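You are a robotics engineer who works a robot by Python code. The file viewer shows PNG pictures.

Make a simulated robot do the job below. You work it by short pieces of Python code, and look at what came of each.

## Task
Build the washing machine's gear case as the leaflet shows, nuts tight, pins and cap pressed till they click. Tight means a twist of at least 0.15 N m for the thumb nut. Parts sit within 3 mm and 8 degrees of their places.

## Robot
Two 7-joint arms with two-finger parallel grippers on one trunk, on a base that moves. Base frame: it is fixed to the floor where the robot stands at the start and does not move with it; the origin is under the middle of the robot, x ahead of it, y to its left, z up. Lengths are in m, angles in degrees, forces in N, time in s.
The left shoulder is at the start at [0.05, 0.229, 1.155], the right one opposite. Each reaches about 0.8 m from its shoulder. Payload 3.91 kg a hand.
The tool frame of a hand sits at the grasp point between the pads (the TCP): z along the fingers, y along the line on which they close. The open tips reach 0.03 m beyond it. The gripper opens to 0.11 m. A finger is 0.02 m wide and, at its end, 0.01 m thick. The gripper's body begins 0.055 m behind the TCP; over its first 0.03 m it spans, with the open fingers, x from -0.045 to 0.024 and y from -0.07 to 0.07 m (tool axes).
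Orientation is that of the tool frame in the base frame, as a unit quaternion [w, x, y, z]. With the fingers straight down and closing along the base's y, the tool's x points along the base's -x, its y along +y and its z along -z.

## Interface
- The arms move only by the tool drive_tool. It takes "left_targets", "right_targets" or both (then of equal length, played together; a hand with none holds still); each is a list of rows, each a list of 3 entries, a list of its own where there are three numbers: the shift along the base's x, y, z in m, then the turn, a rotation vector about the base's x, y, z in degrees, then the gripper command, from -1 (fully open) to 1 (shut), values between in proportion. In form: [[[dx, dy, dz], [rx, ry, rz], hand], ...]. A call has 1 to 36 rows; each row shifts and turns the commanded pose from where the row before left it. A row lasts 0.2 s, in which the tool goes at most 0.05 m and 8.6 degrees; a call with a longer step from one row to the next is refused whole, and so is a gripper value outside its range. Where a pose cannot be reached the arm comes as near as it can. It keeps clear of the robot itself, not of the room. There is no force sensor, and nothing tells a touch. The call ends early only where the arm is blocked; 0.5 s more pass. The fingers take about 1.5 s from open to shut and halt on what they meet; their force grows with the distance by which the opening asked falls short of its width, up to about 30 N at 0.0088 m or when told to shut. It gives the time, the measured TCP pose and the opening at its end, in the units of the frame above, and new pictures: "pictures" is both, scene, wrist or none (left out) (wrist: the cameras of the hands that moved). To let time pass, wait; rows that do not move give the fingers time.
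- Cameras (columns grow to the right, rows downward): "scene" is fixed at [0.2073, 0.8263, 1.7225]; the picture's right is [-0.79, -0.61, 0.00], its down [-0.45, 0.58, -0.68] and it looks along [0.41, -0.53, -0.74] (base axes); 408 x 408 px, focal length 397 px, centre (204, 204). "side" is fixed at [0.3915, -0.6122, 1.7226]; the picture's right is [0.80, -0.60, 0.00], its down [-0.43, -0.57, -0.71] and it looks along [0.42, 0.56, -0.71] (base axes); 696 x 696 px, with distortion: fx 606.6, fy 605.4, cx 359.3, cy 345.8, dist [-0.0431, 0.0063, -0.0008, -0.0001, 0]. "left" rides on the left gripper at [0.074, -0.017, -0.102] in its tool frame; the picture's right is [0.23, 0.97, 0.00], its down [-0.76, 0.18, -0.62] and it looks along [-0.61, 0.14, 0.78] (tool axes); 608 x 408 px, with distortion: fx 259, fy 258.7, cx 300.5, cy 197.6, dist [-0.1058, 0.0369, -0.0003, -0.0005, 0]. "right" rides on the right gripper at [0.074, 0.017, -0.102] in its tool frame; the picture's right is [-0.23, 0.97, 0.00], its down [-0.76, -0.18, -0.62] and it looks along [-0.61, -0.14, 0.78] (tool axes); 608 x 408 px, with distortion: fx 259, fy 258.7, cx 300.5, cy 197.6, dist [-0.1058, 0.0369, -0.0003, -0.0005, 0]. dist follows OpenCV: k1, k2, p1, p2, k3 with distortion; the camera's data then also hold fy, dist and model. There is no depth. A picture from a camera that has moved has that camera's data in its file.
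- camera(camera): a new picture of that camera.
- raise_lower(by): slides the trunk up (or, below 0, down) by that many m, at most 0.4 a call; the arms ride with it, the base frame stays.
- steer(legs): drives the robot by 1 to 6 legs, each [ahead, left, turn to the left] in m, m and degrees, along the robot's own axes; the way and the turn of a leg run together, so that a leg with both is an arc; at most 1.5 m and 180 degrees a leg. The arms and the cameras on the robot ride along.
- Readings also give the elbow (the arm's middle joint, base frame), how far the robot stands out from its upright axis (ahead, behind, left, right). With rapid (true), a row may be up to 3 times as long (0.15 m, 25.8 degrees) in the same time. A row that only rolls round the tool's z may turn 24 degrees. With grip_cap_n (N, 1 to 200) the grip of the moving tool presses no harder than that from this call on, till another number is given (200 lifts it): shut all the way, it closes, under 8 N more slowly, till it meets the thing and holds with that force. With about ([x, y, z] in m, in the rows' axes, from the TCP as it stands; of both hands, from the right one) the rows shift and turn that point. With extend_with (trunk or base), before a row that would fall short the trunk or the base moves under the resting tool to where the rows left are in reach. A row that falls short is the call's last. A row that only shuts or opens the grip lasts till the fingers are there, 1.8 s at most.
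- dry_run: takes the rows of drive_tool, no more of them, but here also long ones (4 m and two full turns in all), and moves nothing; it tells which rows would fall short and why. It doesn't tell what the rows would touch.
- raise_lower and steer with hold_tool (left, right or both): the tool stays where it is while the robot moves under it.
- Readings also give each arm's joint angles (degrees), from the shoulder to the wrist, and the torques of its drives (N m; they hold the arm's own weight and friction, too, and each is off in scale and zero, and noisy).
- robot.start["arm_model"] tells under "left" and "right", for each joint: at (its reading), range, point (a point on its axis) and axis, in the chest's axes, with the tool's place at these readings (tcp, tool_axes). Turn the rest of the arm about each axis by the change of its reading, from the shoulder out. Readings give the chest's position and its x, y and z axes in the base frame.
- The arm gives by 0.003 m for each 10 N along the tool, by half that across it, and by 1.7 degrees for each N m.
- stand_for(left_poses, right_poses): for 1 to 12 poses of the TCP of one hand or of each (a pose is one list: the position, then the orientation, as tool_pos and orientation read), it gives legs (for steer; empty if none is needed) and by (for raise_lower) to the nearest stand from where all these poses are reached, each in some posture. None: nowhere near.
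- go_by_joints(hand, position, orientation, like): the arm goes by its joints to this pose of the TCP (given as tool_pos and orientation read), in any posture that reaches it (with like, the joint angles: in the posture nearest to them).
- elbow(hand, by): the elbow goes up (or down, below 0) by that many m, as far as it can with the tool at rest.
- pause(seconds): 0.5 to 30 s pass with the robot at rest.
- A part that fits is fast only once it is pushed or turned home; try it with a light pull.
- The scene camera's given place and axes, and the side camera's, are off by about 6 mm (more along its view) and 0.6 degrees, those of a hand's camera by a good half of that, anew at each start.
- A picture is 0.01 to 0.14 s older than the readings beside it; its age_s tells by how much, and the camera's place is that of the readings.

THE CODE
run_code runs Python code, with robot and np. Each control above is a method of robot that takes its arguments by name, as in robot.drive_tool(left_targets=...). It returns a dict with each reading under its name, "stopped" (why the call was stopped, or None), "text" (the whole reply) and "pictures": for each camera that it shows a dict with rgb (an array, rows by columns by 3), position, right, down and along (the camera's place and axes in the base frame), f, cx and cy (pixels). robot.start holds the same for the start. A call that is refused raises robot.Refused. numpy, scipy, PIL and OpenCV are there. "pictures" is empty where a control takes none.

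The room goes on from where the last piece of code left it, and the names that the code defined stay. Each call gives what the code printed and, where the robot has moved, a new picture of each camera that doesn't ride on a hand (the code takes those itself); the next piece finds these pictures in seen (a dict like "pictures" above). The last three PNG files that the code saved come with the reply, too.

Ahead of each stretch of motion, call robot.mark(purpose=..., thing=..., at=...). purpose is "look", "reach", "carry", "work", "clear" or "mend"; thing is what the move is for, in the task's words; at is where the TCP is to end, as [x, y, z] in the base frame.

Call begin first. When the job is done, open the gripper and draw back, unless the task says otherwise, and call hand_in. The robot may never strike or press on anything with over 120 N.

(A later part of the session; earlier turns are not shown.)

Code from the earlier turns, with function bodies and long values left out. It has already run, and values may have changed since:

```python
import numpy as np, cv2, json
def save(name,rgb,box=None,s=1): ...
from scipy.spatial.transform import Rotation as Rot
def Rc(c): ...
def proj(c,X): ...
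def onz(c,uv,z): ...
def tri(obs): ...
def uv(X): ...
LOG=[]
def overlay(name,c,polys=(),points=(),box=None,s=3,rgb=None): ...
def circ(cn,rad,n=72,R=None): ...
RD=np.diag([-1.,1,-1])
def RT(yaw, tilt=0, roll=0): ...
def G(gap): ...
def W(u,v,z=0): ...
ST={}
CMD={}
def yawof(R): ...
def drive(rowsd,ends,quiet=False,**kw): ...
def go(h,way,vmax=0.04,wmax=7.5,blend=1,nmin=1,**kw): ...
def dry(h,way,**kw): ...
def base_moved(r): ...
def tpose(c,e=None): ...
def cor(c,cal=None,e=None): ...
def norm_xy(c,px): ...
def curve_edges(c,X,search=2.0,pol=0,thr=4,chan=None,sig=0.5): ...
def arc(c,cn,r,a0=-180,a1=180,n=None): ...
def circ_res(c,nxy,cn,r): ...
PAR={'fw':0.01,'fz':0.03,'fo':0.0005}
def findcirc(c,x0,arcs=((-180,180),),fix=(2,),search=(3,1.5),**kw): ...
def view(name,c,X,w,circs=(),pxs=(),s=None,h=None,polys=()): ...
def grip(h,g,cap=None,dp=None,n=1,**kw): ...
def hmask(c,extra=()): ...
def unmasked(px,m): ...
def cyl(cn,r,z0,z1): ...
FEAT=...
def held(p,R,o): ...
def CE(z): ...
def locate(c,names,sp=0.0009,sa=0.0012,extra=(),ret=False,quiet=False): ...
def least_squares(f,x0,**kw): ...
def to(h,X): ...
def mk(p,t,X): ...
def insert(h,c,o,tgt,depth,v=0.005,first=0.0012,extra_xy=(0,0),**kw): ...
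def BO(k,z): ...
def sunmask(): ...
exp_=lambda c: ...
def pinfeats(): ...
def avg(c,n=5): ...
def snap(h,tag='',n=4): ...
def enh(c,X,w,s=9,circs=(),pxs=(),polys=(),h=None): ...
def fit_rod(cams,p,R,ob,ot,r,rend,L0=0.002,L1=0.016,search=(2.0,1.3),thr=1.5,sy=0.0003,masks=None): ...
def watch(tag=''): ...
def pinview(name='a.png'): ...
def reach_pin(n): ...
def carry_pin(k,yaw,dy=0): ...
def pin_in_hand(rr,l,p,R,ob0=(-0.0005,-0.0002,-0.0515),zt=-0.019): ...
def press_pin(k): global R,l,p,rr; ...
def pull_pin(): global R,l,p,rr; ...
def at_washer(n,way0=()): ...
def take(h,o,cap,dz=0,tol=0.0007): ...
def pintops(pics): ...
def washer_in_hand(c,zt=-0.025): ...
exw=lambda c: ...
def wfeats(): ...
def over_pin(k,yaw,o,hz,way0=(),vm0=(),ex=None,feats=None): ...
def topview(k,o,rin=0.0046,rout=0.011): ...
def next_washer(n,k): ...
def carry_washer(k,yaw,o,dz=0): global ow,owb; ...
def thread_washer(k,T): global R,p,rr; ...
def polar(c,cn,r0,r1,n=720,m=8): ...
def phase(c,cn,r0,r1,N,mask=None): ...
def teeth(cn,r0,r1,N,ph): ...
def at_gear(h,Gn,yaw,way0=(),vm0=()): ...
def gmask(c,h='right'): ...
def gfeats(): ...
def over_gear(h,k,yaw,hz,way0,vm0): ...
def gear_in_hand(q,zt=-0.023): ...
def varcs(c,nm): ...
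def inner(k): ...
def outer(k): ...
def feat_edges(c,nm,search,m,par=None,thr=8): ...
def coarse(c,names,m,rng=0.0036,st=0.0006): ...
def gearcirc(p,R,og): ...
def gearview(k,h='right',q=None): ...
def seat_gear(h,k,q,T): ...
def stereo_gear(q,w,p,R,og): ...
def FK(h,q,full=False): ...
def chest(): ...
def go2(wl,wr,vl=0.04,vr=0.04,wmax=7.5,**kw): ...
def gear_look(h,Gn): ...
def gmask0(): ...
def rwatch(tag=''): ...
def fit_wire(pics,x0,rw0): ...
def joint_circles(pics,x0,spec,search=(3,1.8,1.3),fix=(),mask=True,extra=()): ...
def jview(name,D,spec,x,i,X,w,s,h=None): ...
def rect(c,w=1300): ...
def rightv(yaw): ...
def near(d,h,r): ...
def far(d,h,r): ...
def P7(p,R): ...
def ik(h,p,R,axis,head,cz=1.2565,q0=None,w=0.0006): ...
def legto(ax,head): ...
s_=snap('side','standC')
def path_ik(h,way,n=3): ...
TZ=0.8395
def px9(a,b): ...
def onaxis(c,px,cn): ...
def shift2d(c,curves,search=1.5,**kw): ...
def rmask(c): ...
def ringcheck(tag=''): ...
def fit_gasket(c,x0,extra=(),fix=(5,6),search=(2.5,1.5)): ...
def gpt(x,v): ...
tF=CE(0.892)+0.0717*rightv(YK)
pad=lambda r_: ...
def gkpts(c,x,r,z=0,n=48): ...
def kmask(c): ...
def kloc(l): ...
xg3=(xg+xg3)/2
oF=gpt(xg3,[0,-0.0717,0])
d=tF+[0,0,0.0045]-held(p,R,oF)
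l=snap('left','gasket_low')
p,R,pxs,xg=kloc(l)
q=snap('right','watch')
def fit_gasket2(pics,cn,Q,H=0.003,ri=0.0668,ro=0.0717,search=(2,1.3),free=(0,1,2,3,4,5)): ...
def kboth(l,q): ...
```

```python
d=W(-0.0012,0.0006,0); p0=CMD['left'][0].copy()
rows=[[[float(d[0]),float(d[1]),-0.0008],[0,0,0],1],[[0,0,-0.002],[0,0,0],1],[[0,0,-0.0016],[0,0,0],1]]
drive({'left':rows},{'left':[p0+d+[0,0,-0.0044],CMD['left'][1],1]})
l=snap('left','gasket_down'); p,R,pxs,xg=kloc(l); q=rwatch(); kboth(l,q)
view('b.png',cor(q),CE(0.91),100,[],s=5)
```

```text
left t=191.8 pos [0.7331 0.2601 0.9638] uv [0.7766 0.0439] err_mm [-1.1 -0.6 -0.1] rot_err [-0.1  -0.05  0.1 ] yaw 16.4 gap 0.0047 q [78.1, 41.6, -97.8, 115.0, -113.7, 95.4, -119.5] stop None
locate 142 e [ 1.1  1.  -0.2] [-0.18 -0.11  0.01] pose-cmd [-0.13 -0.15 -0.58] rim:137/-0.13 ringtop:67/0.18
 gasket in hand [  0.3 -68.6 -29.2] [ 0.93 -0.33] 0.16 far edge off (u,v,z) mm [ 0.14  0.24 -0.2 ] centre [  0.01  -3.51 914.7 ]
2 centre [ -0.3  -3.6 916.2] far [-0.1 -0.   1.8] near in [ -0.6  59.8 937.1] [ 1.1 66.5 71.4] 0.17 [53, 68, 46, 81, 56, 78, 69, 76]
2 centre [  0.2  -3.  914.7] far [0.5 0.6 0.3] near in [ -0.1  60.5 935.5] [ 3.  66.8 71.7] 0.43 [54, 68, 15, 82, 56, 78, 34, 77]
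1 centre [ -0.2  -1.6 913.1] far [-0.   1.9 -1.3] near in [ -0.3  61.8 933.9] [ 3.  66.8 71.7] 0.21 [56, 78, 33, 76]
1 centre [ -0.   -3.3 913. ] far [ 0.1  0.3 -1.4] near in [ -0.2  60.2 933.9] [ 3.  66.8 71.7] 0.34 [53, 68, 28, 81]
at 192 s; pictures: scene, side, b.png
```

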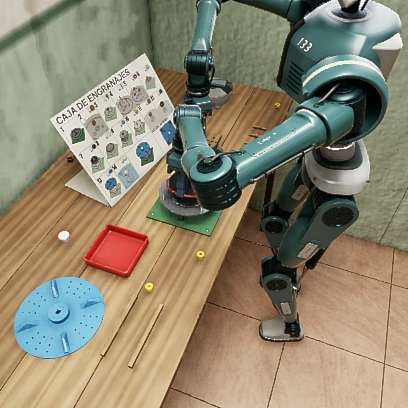

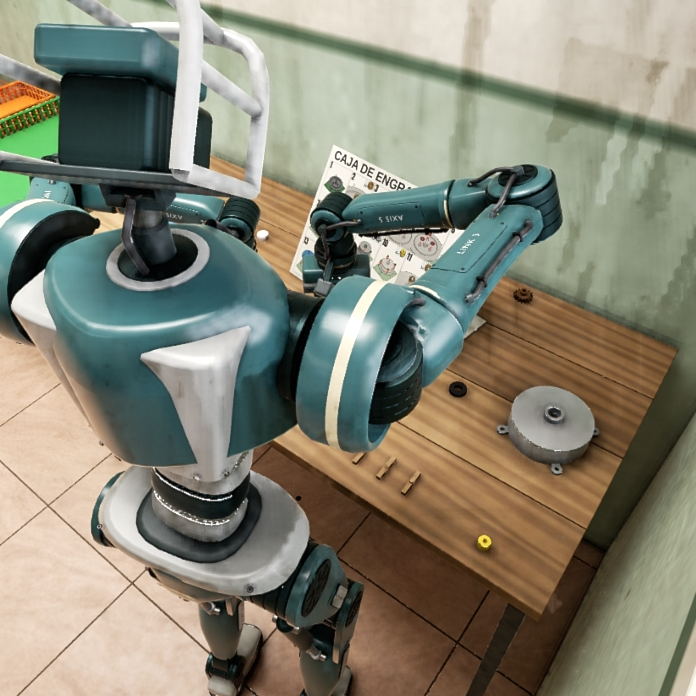

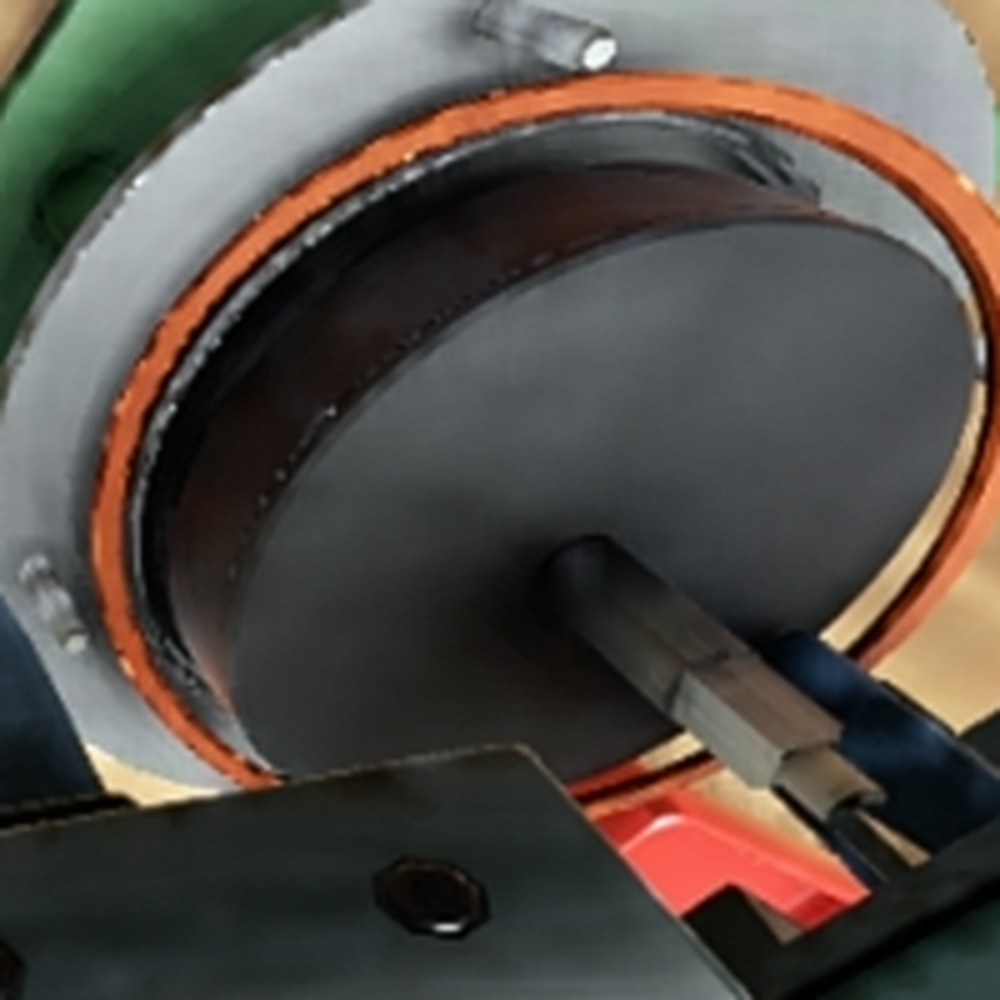

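```python
mk('clear','gasket',CMD['left'][0])
grip('left',G(0.0095))
l=snap('left','gasket_rel'); q=rwatch(); l['e']=LOG[l['i']-2]['e']
view('b.png',cor(q),CE(0.91),100,[],s=5); save('a.png',l['rgb'],box=(0,0,360,260),s=3.5)
```

```text
left t=192.4 pos [0.7331 0.2614 0.9641] uv [0.777  0.0451] err_mm [-1.1  0.7  0.2] rot_err [-0.1  -0.05  0.1 ] yaw 16.4 gap 0.0089 q [78.1, 41.8, -97.8, 115.1, -113.8, 95.4, -119.6] stop None
at 192 s; pictures: scene, side, b.png, a.png
```

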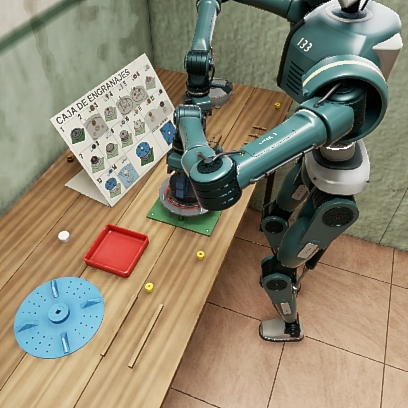

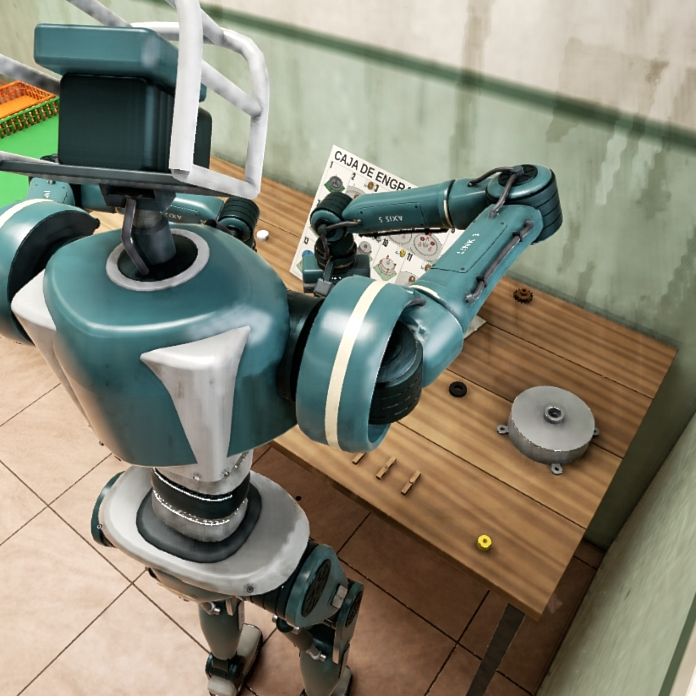

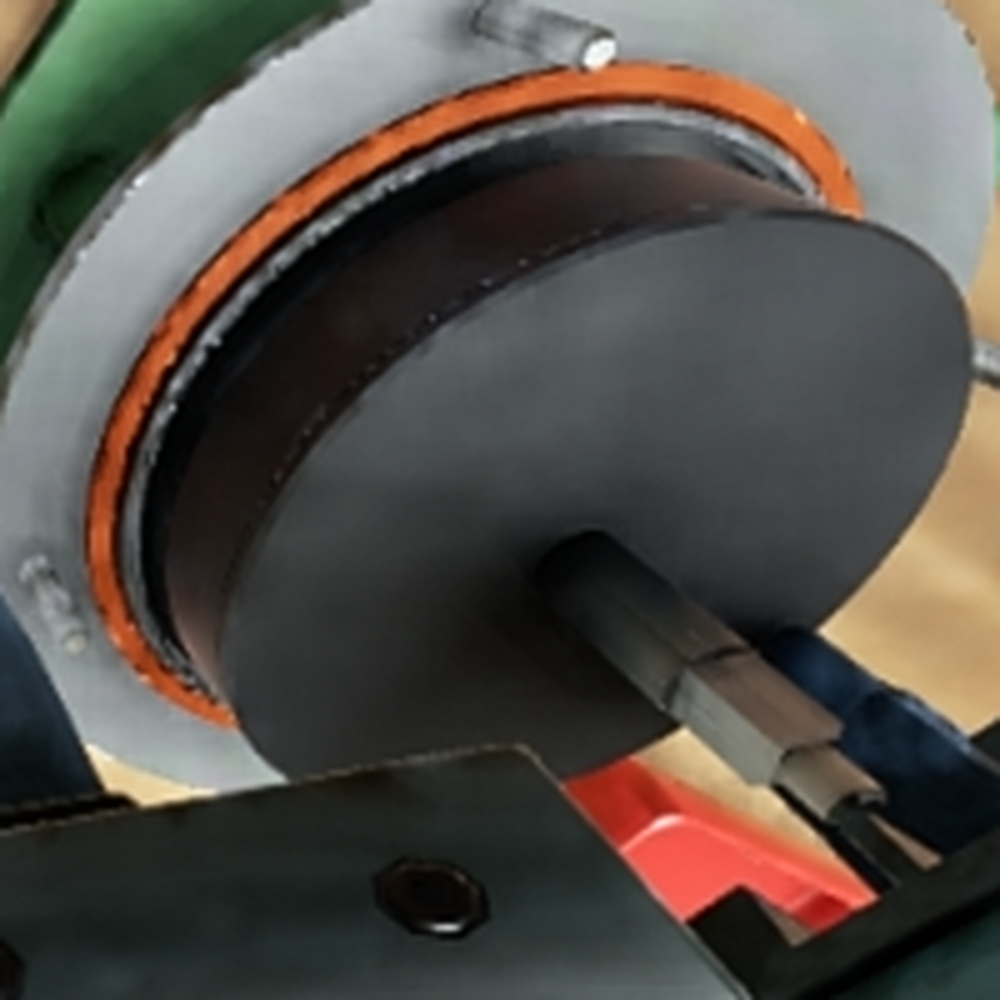

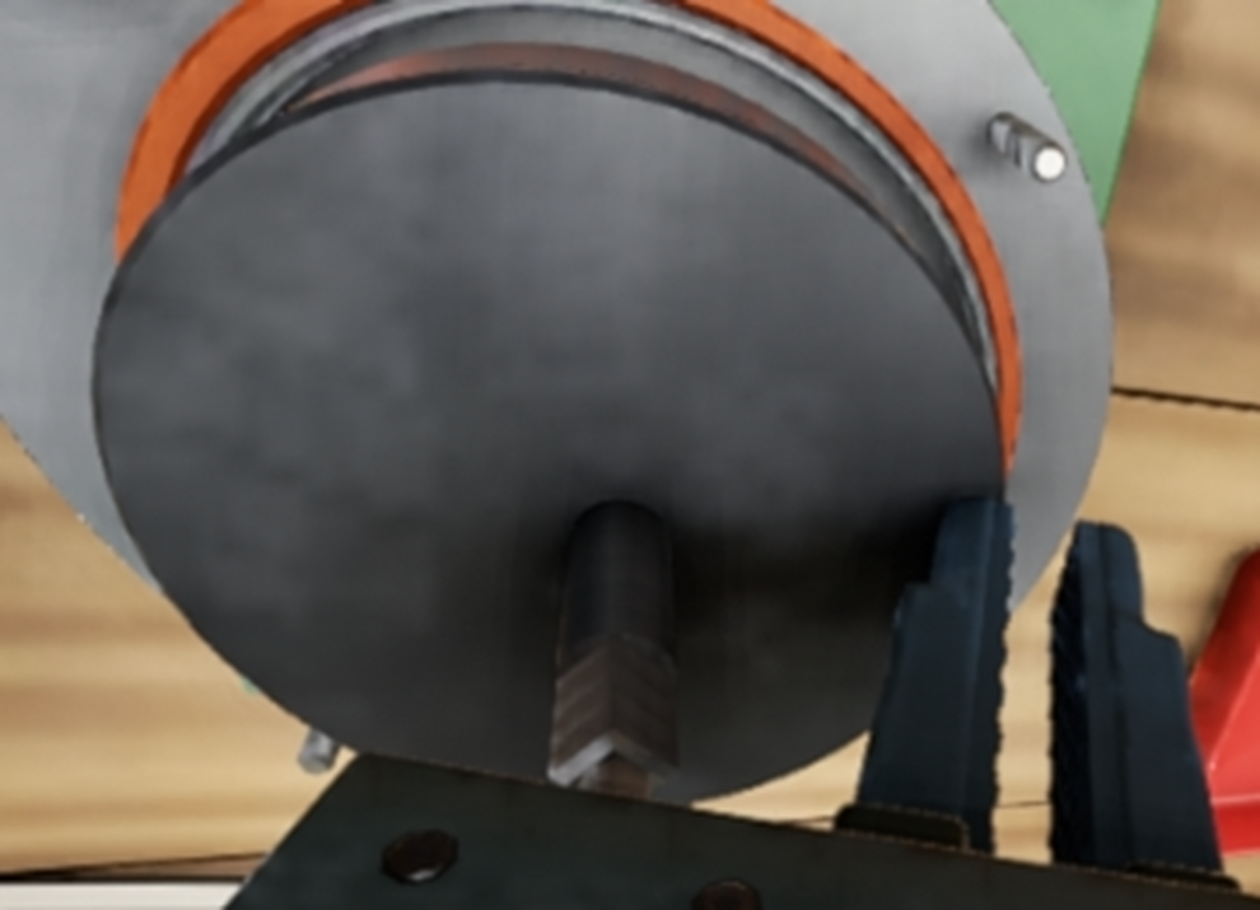

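```python
locate(l,['rim'],extra=[cyl(CE(0),0.061,0.905,0.931),cyl(CE(0),0.008,0.93,0.99)])
x,Qx,e,n=fit_gasket2([l,q],CE(0.8925),np.eye(3),H=0.002,ri=0.0666,ro=0.0715,free=(0,1,2,3,4)); print((uv(x[:3]-CE(0))*1000).round(1),np.degrees(x[3:5]*10),e,n)
def fit_disc(pics,cn,r,arcs,search=(2.5,1.3),extra=(),**kw):
    x=np.r_[cn,0,0]
    def cam(c,x):
        Qx=Rot.from_rotvec([x[3]*10,x[4]*10,0]).as_matrix(); o=dict(c); o['position']=Qx.T@(c['position']-x[:3]); o['right'],o['down'],o['along']=Rc(c)@Qx; return o
    for sr in search:
        D=[]
        for c_ in pics:
            c=cor(c_); o=cam(c,x); px=unmasked(np.vstack([curve_edges(o,arc(o,[0,0,0],r,a0,a1),sr,**kw) for a0,a1 in arcs(np.hypot(*o['position'][:2]),0,r)]),hmask(c_,extra)); D.append((c,norm_xy(o,px)))
        s=least_squares(lambda w:np.concatenate([circ_res(cam(c,w),n,np.zeros(3),r) for c,n in D]),x,loss='soft_l1',f_scale=0.2,x_scale=0.001); x=s.x
    return (uv(x[:3]-CE(0))*1000).round(1),np.degrees(uv(np.r_[x[3:5],0])[:2]*10).round(2),round(float(np.median(np.abs(s.fun))),2),[len(d[1]) for d in D]
sh=[cyl(CE(0),0.008,0.93,0.99)]
print('ring now',fit_disc([l,q],CE(0.9307),0.0595,far,extra=sh,thr=5))
print('ring before',fit_disc([LOG[142],LOG[143]],CE(0.9307),0.0595,far,extra=sh+kmask(LOG[142]),thr=5))
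a_=view(None,cor(LOG[143]),CE(0.93),80,[[*CE(0.9307),0.0595]],s=4); b_=view(None,cor(q),CE(0.93),80,[[*CE(0.9307),0.0595]],s=4); save('a.png',np.hstack([a_,b_]))
```

```text
locate 144 e [-0.  -0.4  0.2] [-0.01 -0.01 -0.  ] pose-cmd [-0.83  0.19  0.37] rim:127/-0.02
[  0.1   0.  892.9] [-0.6682 -0.29  ] 0.30788478372805494 [108, 4, 68, 22, 34, 86, 24, 85]
ring now (array([ -0.1,  -0.7, 931.3]), array([-1.4 , -0.27]), 0.17, [77, 51])
ring before (array([ -0.1,   0.1, 930.7]), array([-0.26, -0.25]), 0.1, [66, 15])
at 192 s; pictures: a.png
```

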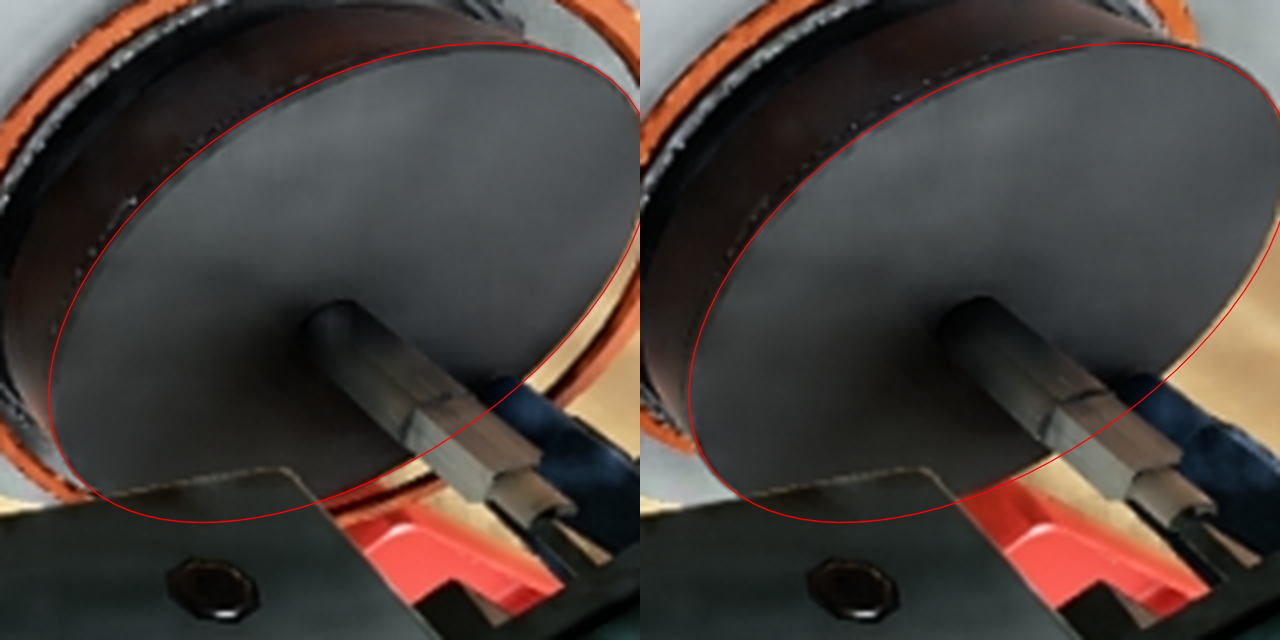

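```python
pl=W(0.742,0.131,1.0)
mk('clear','gasket',pl)
go('left',[(CMD['left'][0]+W(0,0.006,0.014),RT(14,0,15),G(0.014)),(pl,RT(2),G(0.034))],vmax=[0.012,0.025],wmax=6)
q=rwatch(); print('ring',fit_disc([q],CE(0.9307),0.0595,far,extra=sh,thr=5))
view('a.png',cor(q),CE(0.92),90,[[*CE(0.9307),0.0595]],s=5)
E_=W(0.41,-0.12)
CV=np.array([1.0514,-0.2945,0])
STUD={'fl':135,'fr':-135,'bl':45,'br':-45}
def SP(n,z,r=0.082): a_=np.radians(STUD[n]+16.3); return CE(z)+r*np.array([np.cos(a_),np.sin(a_),0])
for n,h,p,R,q7 in [('cover','right',CV+[0,0,0.917],RT(-10),-150),('cover','right',CV+[0,0,0.917],RT(-60),-100),('coverhi','right',CV+[0,0,0.99],RT(-10),-150),('case','right',CE(0.97),RT(45),-120),('casehi','right',CE(1.08),RT(45),-120),('nutA','right',[0.721,-0.044,0.875],RT(30),-90),('nutB','right',[0.803,-0.38,0.875],RT(-45),-120),('fr','right',SP('fr',0.935),RT(61),-120),('br','right',SP('br',0.935),RT(151),120),('seal','right',[0.988,-0.126,0.872],RT(16),-150),('watch','left',W(0.79,0.17,1.0),RT(-14),-160),('nutC','left',[0.603,0.348,0.875],RT(-20),-120),('nutD','left',[0.645,0.503,0.875],RT(60),-100),('fl','left',SP('fl',0.935),RT(-29),-150),('bl','left',SP('bl',0.935),RT(241),110)]:
    q0=np.array(ST[h+'_joint angles']); q0[6]=q7; qq,e_,el=ik(h,p,R,E_,16.3,q0=q0); print('  ',n,qq,e_,uv(el).round(2))
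```

```text
left t=194.9 pos [0.6761 0.335  0.9986] uv [0.7429 0.1318] err_mm [ 0.7  1.  -1.4] rot_err [ 0.12 -0.11  0.06] yaw 2.1 gap 0.0342 q [79.9, 67.7, -91.4, 117.9, -98.7, 82.3, -158.8] stop None
ring (array([ -2.5,   9.1, 922.9]), array([ 1.28, -1.85]), 0.07, [56])
   cover [  87.   53. -116.   62.  -77.   64. -148.] 0.0 [ 0.65 -0.59  1.24]
   cover [  87.   53. -116.   62.  -77.   64.  -98.] 0.0 [ 0.65 -0.59  1.24]
   coverhi [  96.   57. -116.   68.  -79.   72. -145.] 0.0 [ 0.64 -0.6   1.27]
   case [  90.   -6. -108.   85.  -88.   72. -118.] 0.001 [ 0.77 -0.3   1.25]
   casehi [ 103.   -5. -101.   88.  -76.   79. -119.] 0.0 [ 0.75 -0.3   1.32]
   nutA [  85.   31. -129.  126. -121.   60.  -89.] 0.001 [ 0.73 -0.49  1.22]
   nutB [  84.   97. -124.  113. -107.   54.  -97.] 0.0 [ 0.43 -0.66  1.25]
   fr [  91.    1. -115.  104.  -96.   65. -121.] 0.0 [ 0.77 -0.34  1.25]
   br [  89.    1. -113.   81.  -87.   67.  125.] 0.0 [ 0.77 -0.34  1.24]
   seal [  85.   41. -120.   78.  -87.   57. -142.] 0.0 [ 0.7  -0.54  1.22]
   watch [  80.   68.  -91.  119.  -99.   82. -159.] 0.0 [0.59 0.39 1.23]
   nutC [  62.   73. -105.  129. -125.   65. -151.] 0.0 [0.55 0.4  1.2 ]
   nutD [  67.   79. -100.  104. -104.   59. -107.] 0.0 [0.53 0.41 1.22]
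   fl [  72.   51.  -99.  129. -114.   80. -144.] 0.0 [0.66 0.34 1.19]
   bl [  75.   42.  -95.  104. -105.   78.  109.] 0.0 [0.69 0.3  1.19]
at 195 s; pictures: scene, side, a.png
```

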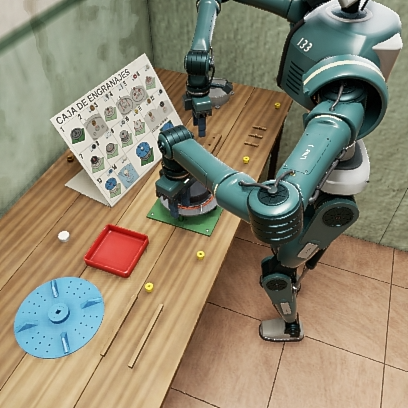

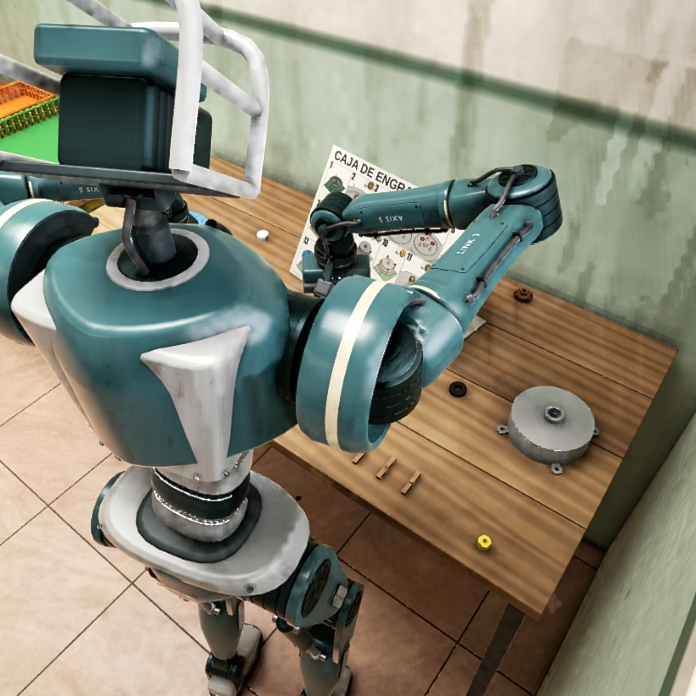

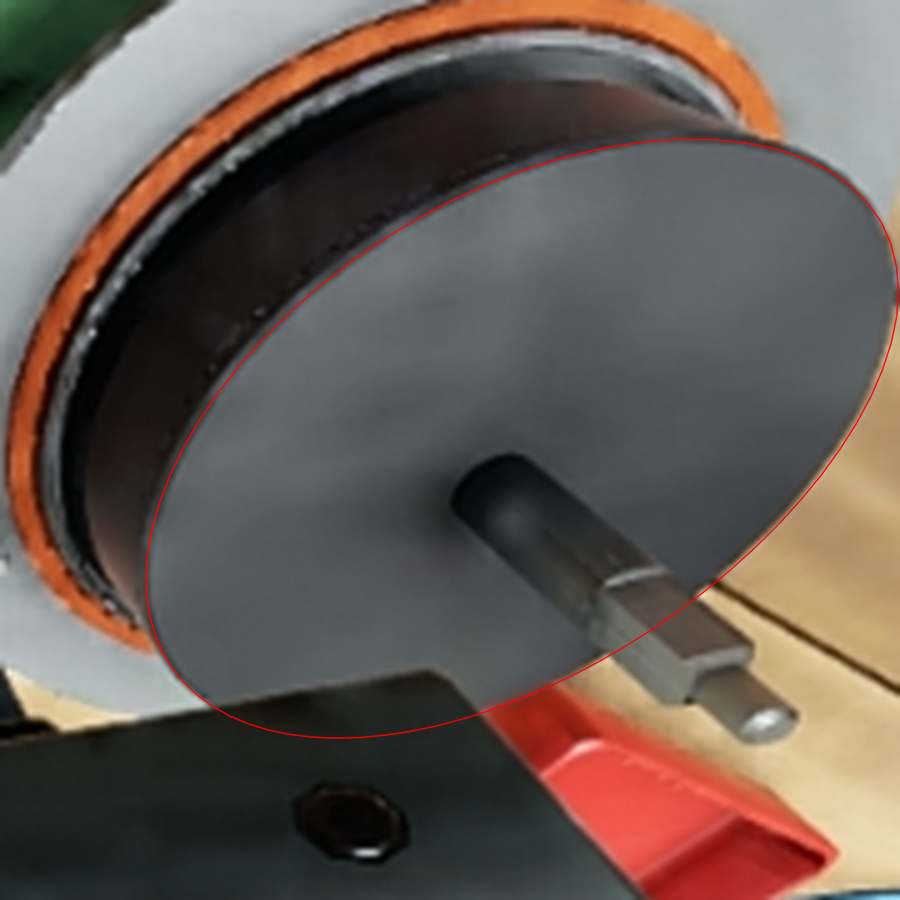

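```python
l=snap('left','ring_check'); locate(l,['rim'],extra=[cyl(CE(0),0.061,0.905,0.931),cyl(CE(0),0.008,0.93,0.99)])
print('ring',fit_disc([l,q],CE(0.9307),0.0595,far,extra=sh,thr=5))
ims=[view(None,cor(c_),CE(0.96),60,[[*CE(0.9307),0.0595],[*CE(0.9307),0.007],[*CE(0.961),0.007],[*CE(0.988),0.004]],s=5) for c_ in(LOG[141],q)]
save('a.png',np.hstack(ims)); view('b.png',cor(l),CE(0.92),110,[[*CE(0.9307),0.0595],[*CE(0.9307),0.007],[*CE(0.961),0.007],[*CE(0.988),0.004],[*CE(0.894),0.0715]],s=4.5)
```

```text
locate 147 e [ 0.4 -0.  -0. ] [0.   0.   0.01] pose-cmd [ 0.87  1.06 -1.52] rim:58/-0.02
ring (array([ -0.6,  -1.3, 931.2]), array([-0.01, -0.98]), 0.09, [59, 57])
at 195 s; pictures: a.png, b.png
```

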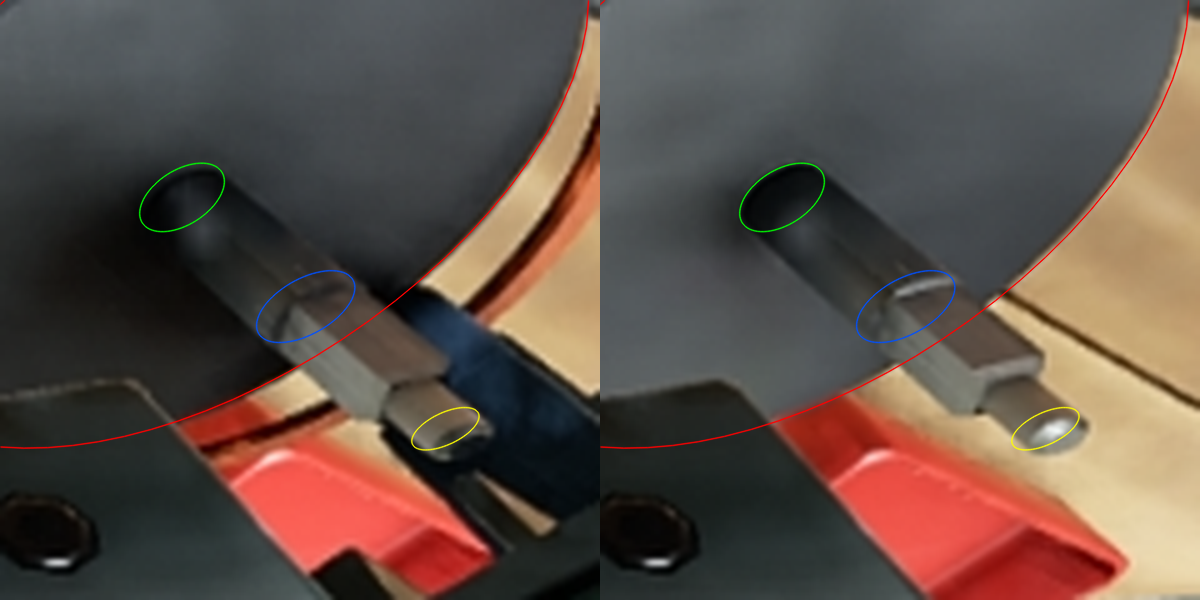

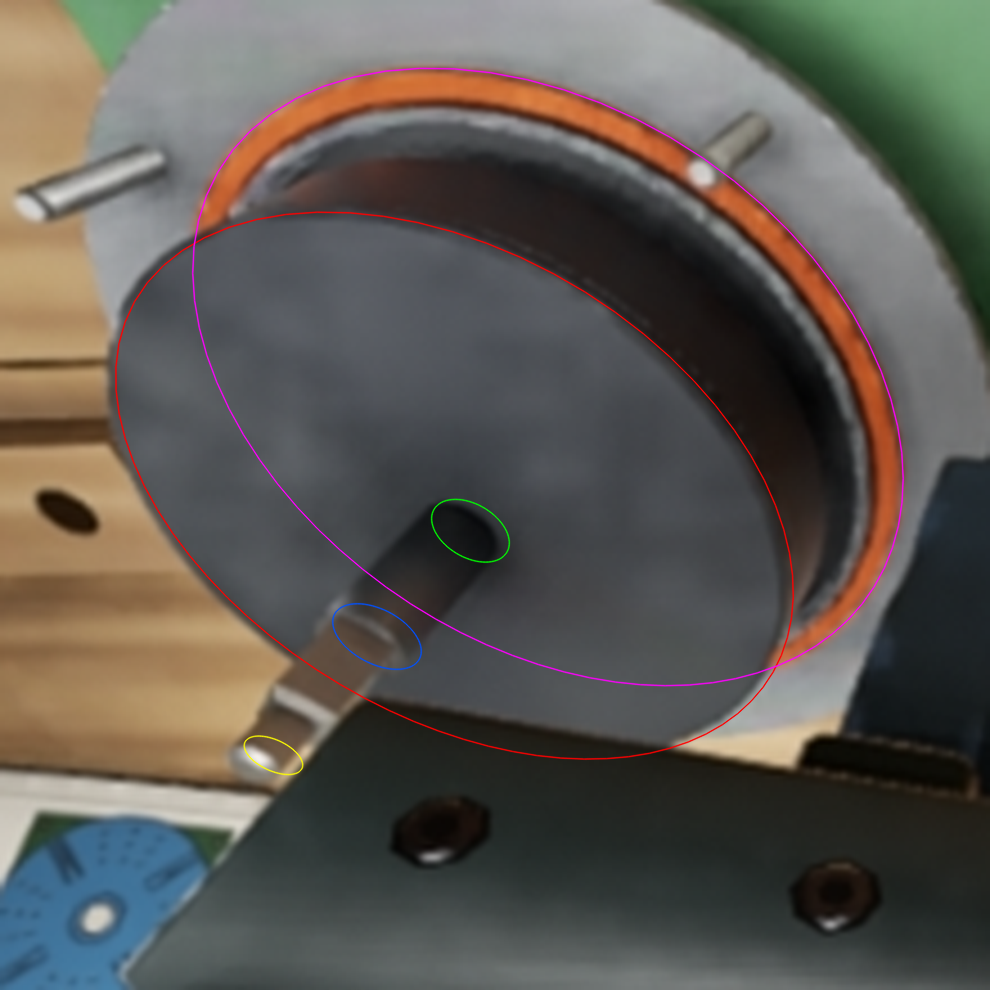

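```python
leg=legto(E_,16.3); print(leg)
mk('reach','cover',CV+[0,0,0.917])
r=robot.steer(legs=[leg]); base_moved(r); print(r['stopped'],ST['robot x, y, heading'],uv(np.r_[ST['robot x, y, heading'][:2],0]))
for h in('left','right'): print(h,uv(CMD[h][0]),yawof(CMD[h][1]),ST[h+'_joint angles'])
l=snap('left','watchE'); LW=l['i']; save('a.png',l['rgb'],s=2)
```

```text
[-0.021416060046596356, 0.13363284494258817, -15.3]
None [0.4236, -0.0013, 16.9] [ 0.4062 -0.1201  0.    ]
left [0.7904 0.1734 0.9991] -12.97113609818227 [79.9, 67.7, -91.4, 117.9, -98.7, 82.3, -158.8]
right [ 0.7837 -0.1551  1.0056] 40.13325788486815 [99.9, 20.0, -112.3, 109.6, -87.3, 69.0, -116.2]
at 197 s; pictures: scene, side, a.png
```

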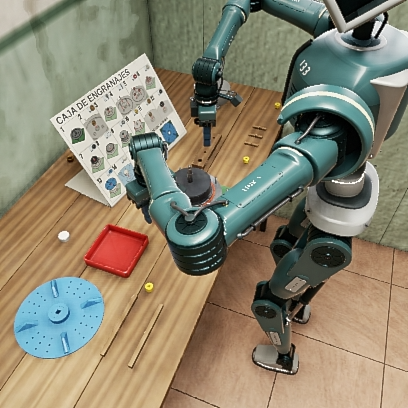

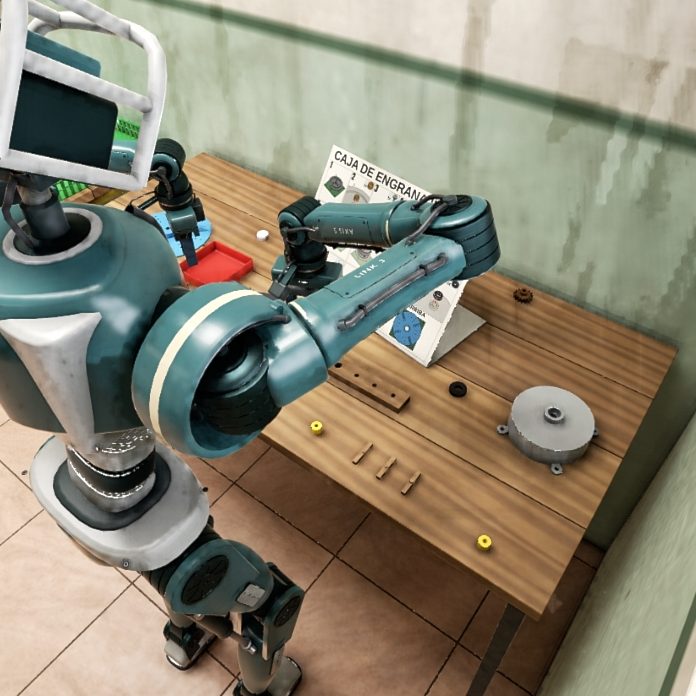

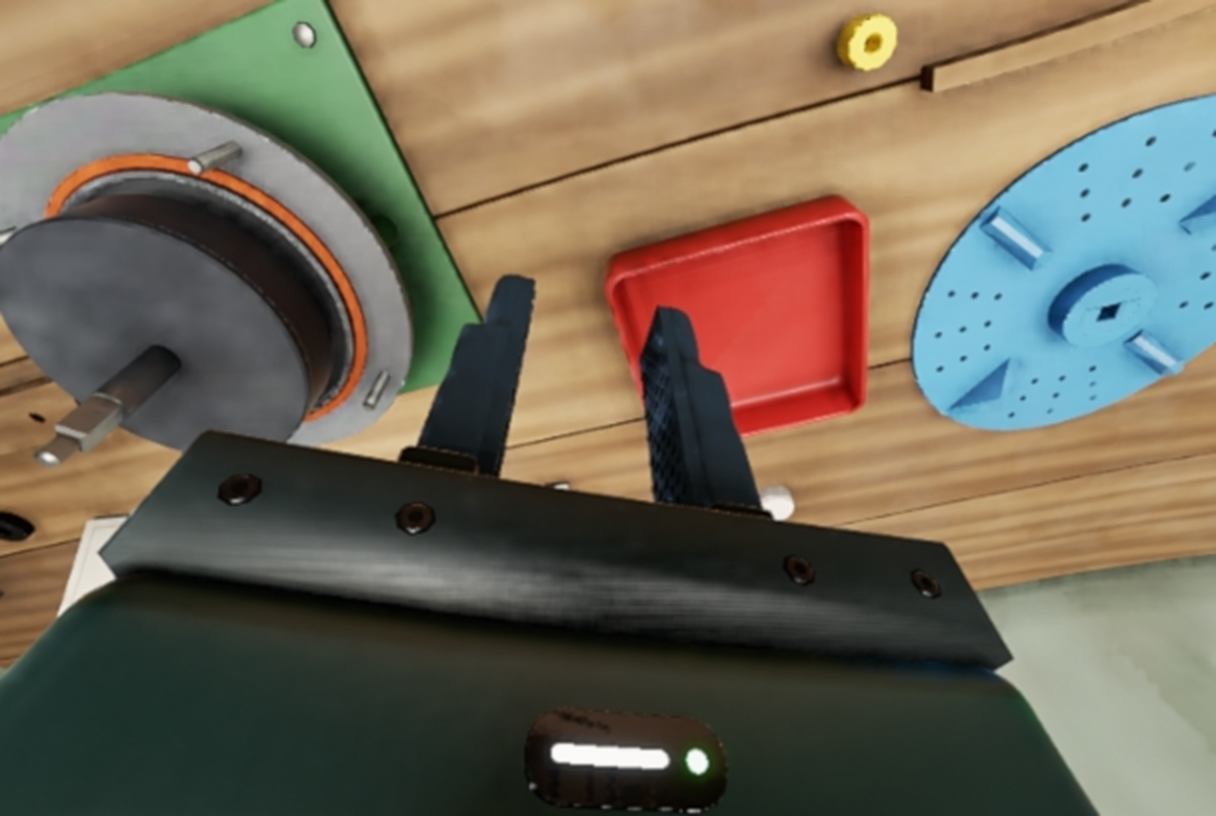

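```python
locate(l,['rim'],extra=[cyl(CE(0),0.062,0.905,0.931),cyl(CE(0),0.008,0.93,0.99)])
ids=[c_['i'] for c_ in LOG if c_['cam'] in('left','right') and 'e' in c_ and c_.get('tag') not in('',)]
def stud(x,k): a_=np.radians(45+16.3+90*k)+x[1]*10; return [PAR['cx']+x[0]*np.cos(a_),PAR['cy']+x[0]*np.sin(a_),x[2]]
obs=[]
for i in ids:
    c_=cor(LOG[i]); m=hmask(LOG[i]); g=np.asarray(c_['rgb'],float).mean(2)
    for k in range(4):
        X=np.array(stud([0.082,0,0.915],k)); d=X-c_['position']
        if d@c_['along']<0.05 or np.degrees(np.arccos(d@c_['along']/np.linalg.norm(d)))>55: continue
        u0=proj(c_,X)
        if not(8<u0[0]<600 and 8<u0[1]<400) or m[int(u0[1])-3:int(u0[1])+4,int(u0[0])-3:int(u0[0])+4].any(): continue
        try:
            xx,e,px=findcirc(c_,[*X,0.0022],pol=1,thr=25,search=(2.5,1.2))
            if len(px)>=9 and e<0.2 and 0.0015<xx[3]<0.003: obs.append((i,k,proj(c_,xx[:3]),xx[3],c_))
        except Exception as ex: pass
print(len(obs),np.bincount([o[1] for o in obs]),np.median([o[3] for o in obs]))
s=least_squares(lambda x:np.concatenate([proj(o[4],np.array(stud(x,o[1])))-o[2] for o in obs]),np.array([0.082,0,0.915]),loss='soft_l1',f_scale=0.2,x_scale=0.001)
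print(s.x,np.degrees(s.x[1]*10),np.median(np.abs(s.fun))); SX=s.x.copy()
for k in range(4):
    O=[(o[4],o[2]) for o in obs if o[1]==k]
    if len(O)>2: X,rs=tri(O); print(k,len(O),((X-stud(SX,k))*1000).round(2))
```

```text
locate 148 e [ 1.3 -1.7 -0.4] [-0.02 -0.01  0.02] pose-cmd [ 1.29 -1.65 -0.12] rim:43/0.06
39 [ 1 24 14] 0.0020292454821713123
[0.082  0.0005 0.9171] 0.2924047871501503 0.15421299042051828
1 24 [-0.05 -0.17  0.58]
2 14 [-0.01 -0.   -0.15]
at 197 s; pictures: none, as the robot has not moved
```

```python
CV=np.array([1.0505,-0.2942,0]); YC=-71
way=[([0.93,-0.15,1.0],RT(-20),G(0.052)),(CV+[-0.015,0.015,0.975],RT(YC+4),G(0.055)),(to('right',CV+[0,0,0.945]),RT(YC),None)]
path_ik('right',way,4); r=dry('right',way)
if 'short' not in r['text']:
    mk('reach','cover',CV+[0,0,0.917]); go('right',way,vmax=[0.04,0.04,0.018],wmax=8)
    c=snap('right','cover_pre'); cc=cor(c); print(uv(np.array(ST['right_elbow'])))
    overlay('a.png',cc,[circ(CV+[0,0,0.885],0.069),circ(CV+[0,0,0.897],0.018)],s=2)
```

```text
3 [ 0.81  -0.254  1.003] 16 [ 102.   37. -116.  113.  -88.   68. -106.] 0.0 elbow uv [ 0.71 -0.52  1.3 ]
7 [ 0.843 -0.377  1.001] -13 [ 104.   53. -121.  107.  -87.   69.  -99.] 0.0 elbow uv [ 0.65 -0.59  1.3 ]
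11 [ 0.882 -0.48   0.988] -43 [ 102.   59. -122.   92.  -84.   69.  -90.] 0.0 elbow uv [ 0.63 -0.6   1.28]
15 [ 0.922 -0.571  0.955] -70 [  94.   56. -121.   68.  -77.   66.  -85.] 0.0 elbow uv [ 0.65 -0.6   1.26]
16 [ 0.926 -0.578  0.944] -71 [  92.   55. -120.   64.  -75.   65.  -86.] 0.0 elbow uv [ 0.65 -0.59  1.26]
17 rows: every row is in reach
right t=201.0 pos [ 1.0504 -0.2942  0.9421] uv [ 0.9256 -0.5772] err_mm [-0.8  0.8 -1.9] rot_err [-0.09  0.07 -0.04] yaw -71.0 gap 0.0549 q [91.5, 54.8, -119.4, 64.3, -76.0, 65.3, -86.0] stop None
[ 0.6522 -0.5897  1.2535]
at 201 s; pictures: scene, side, a.png
```

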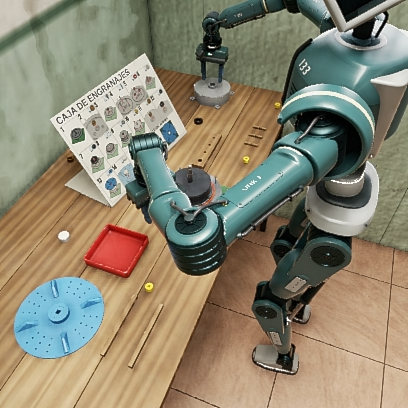

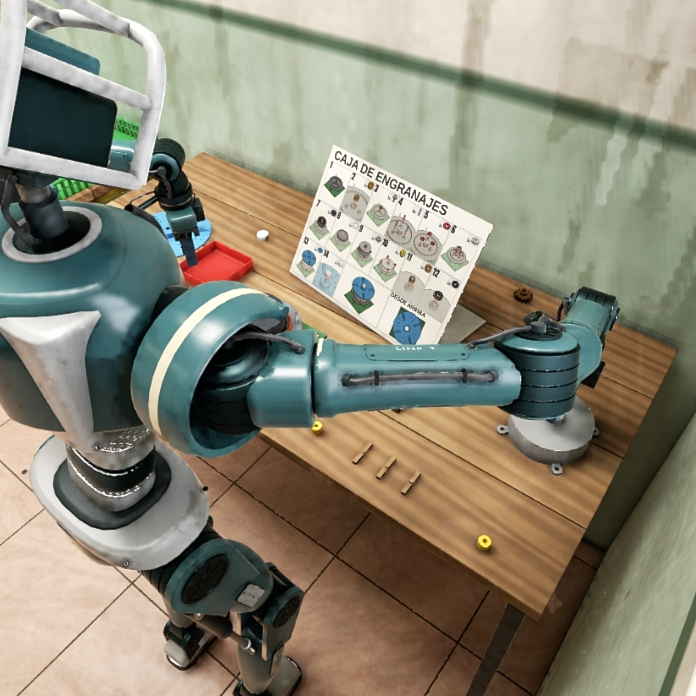

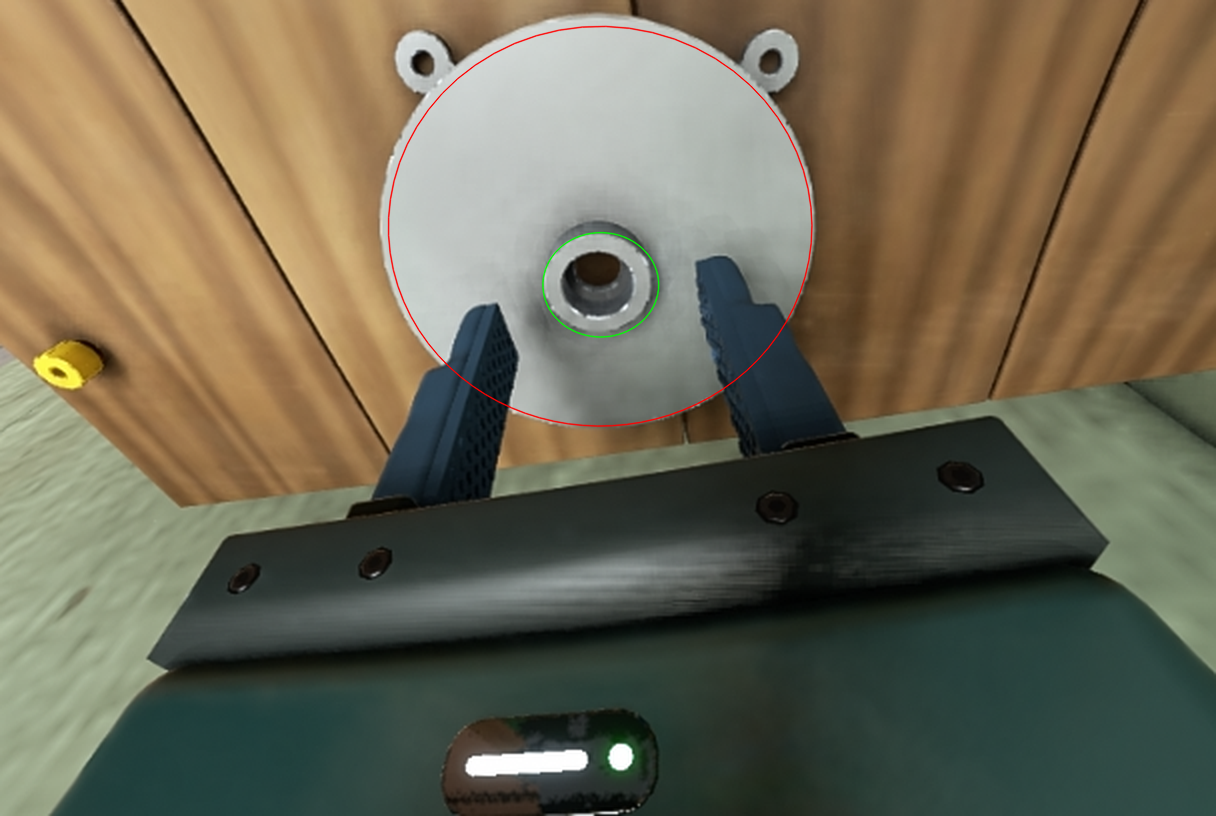

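```python
# x: cx cy ph/10 zlug zlid rlid zboss rboss rcb rhole rlug
def lugc(x,k): a_=x[2]*10+k*np.pi/2; return [x[0]+0.082*np.cos(a_),x[1]+0.082*np.sin(a_),x[3]]
full=lambda d,h,r:[(-180,180)]
def cspec(ks):
    S=[(lambda x:([x[0],x[1],x[4]],x[5]),lambda d,h,r:[(62,298)],dict(thr=8,pol=1)),
       (lambda x:([x[0],x[1],x[6]],x[7]),lambda d,h,r:[(-60,60)],dict(thr=8,pol=1)),
       (lambda x:([x[0],x[1],x[6]],x[8]),lambda d,h,r:[(-130,130)],dict(thr=8,pol=-1))]
    for k in ks:
        S+=[((lambda k:lambda x:(lugc(x,k),x[9]))(k),full,dict(thr=15,pol=-1)),((lambda k:lambda x:(lugc(x,k),x[10]))(k),full,dict(thr=25,pol=1))]
    return S
A_=onz(cc,(423/2,62/2),0.8435); B_=onz(cc,(770/2,61/2),0.8435); print(A_,B_,np.linalg.norm(A_-B_))
cn=onz(cc,(599/2,282/2),0.897); print(cn,[np.degrees(np.arctan2(*(X-cn)[1::-1])) for X in(A_,B_)])
x0=[cn[0],cn[1],np.radians(50.8)/10,0.8435,0.885,0.0705,0.897,0.0172,0.0115,0.003,0.008]
CS=cspec([0,1]); x,e,D=joint_circles([c['i']],x0,CS,search=(3,2,1.3),fix=(7,)); print(x.round(4),np.degrees(x[2]*10),e,[len(d[2]) for d in D])
x,e,D=joint_circles([c['i']],x,CS,search=(1.5,1.2)); print(x.round(4),np.degrees(x[2]*10),e,[len(d[2]) for d in D]); cx0=x.copy()
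jview('a.png',D,CS,x,c['i'],[x[0],x[1],0.87],125,4.5)
view('b.png',cor(s_),[x[0],x[1],0.87],60,[[*fn(x)[0],fn(x)[1]] for fn,_,_ in cspec([1,2,3])]+[[x[0],x[1],TZ,x[5]]],s=8)
```

```text
[ 0.9853 -0.2429  0.8435] [ 1.1011 -0.2302  0.8435] 0.11650995602055791
[ 1.0497 -0.2922  0.897 ] [np.float64(142.6307594601854), np.float64(50.34068649083828)]
[ 1.0497 -0.2944  0.0896  0.845   0.8839  0.0711  0.8954  0.0172  0.0114  0.0039  0.0093] 51.32944393101406 0.10610965856265353 [170, 37, 53, 20, 36, 20, 36]
[ 1.0497 -0.2944  0.0896  0.8451  0.8839  0.0711  0.8949  0.0169  0.0113  0.0039  0.0093] 51.325230307893285 0.10244507374761255 [170, 36, 53, 20, 36, 20, 36]
at 201 s; pictures: a.png, b.png
```

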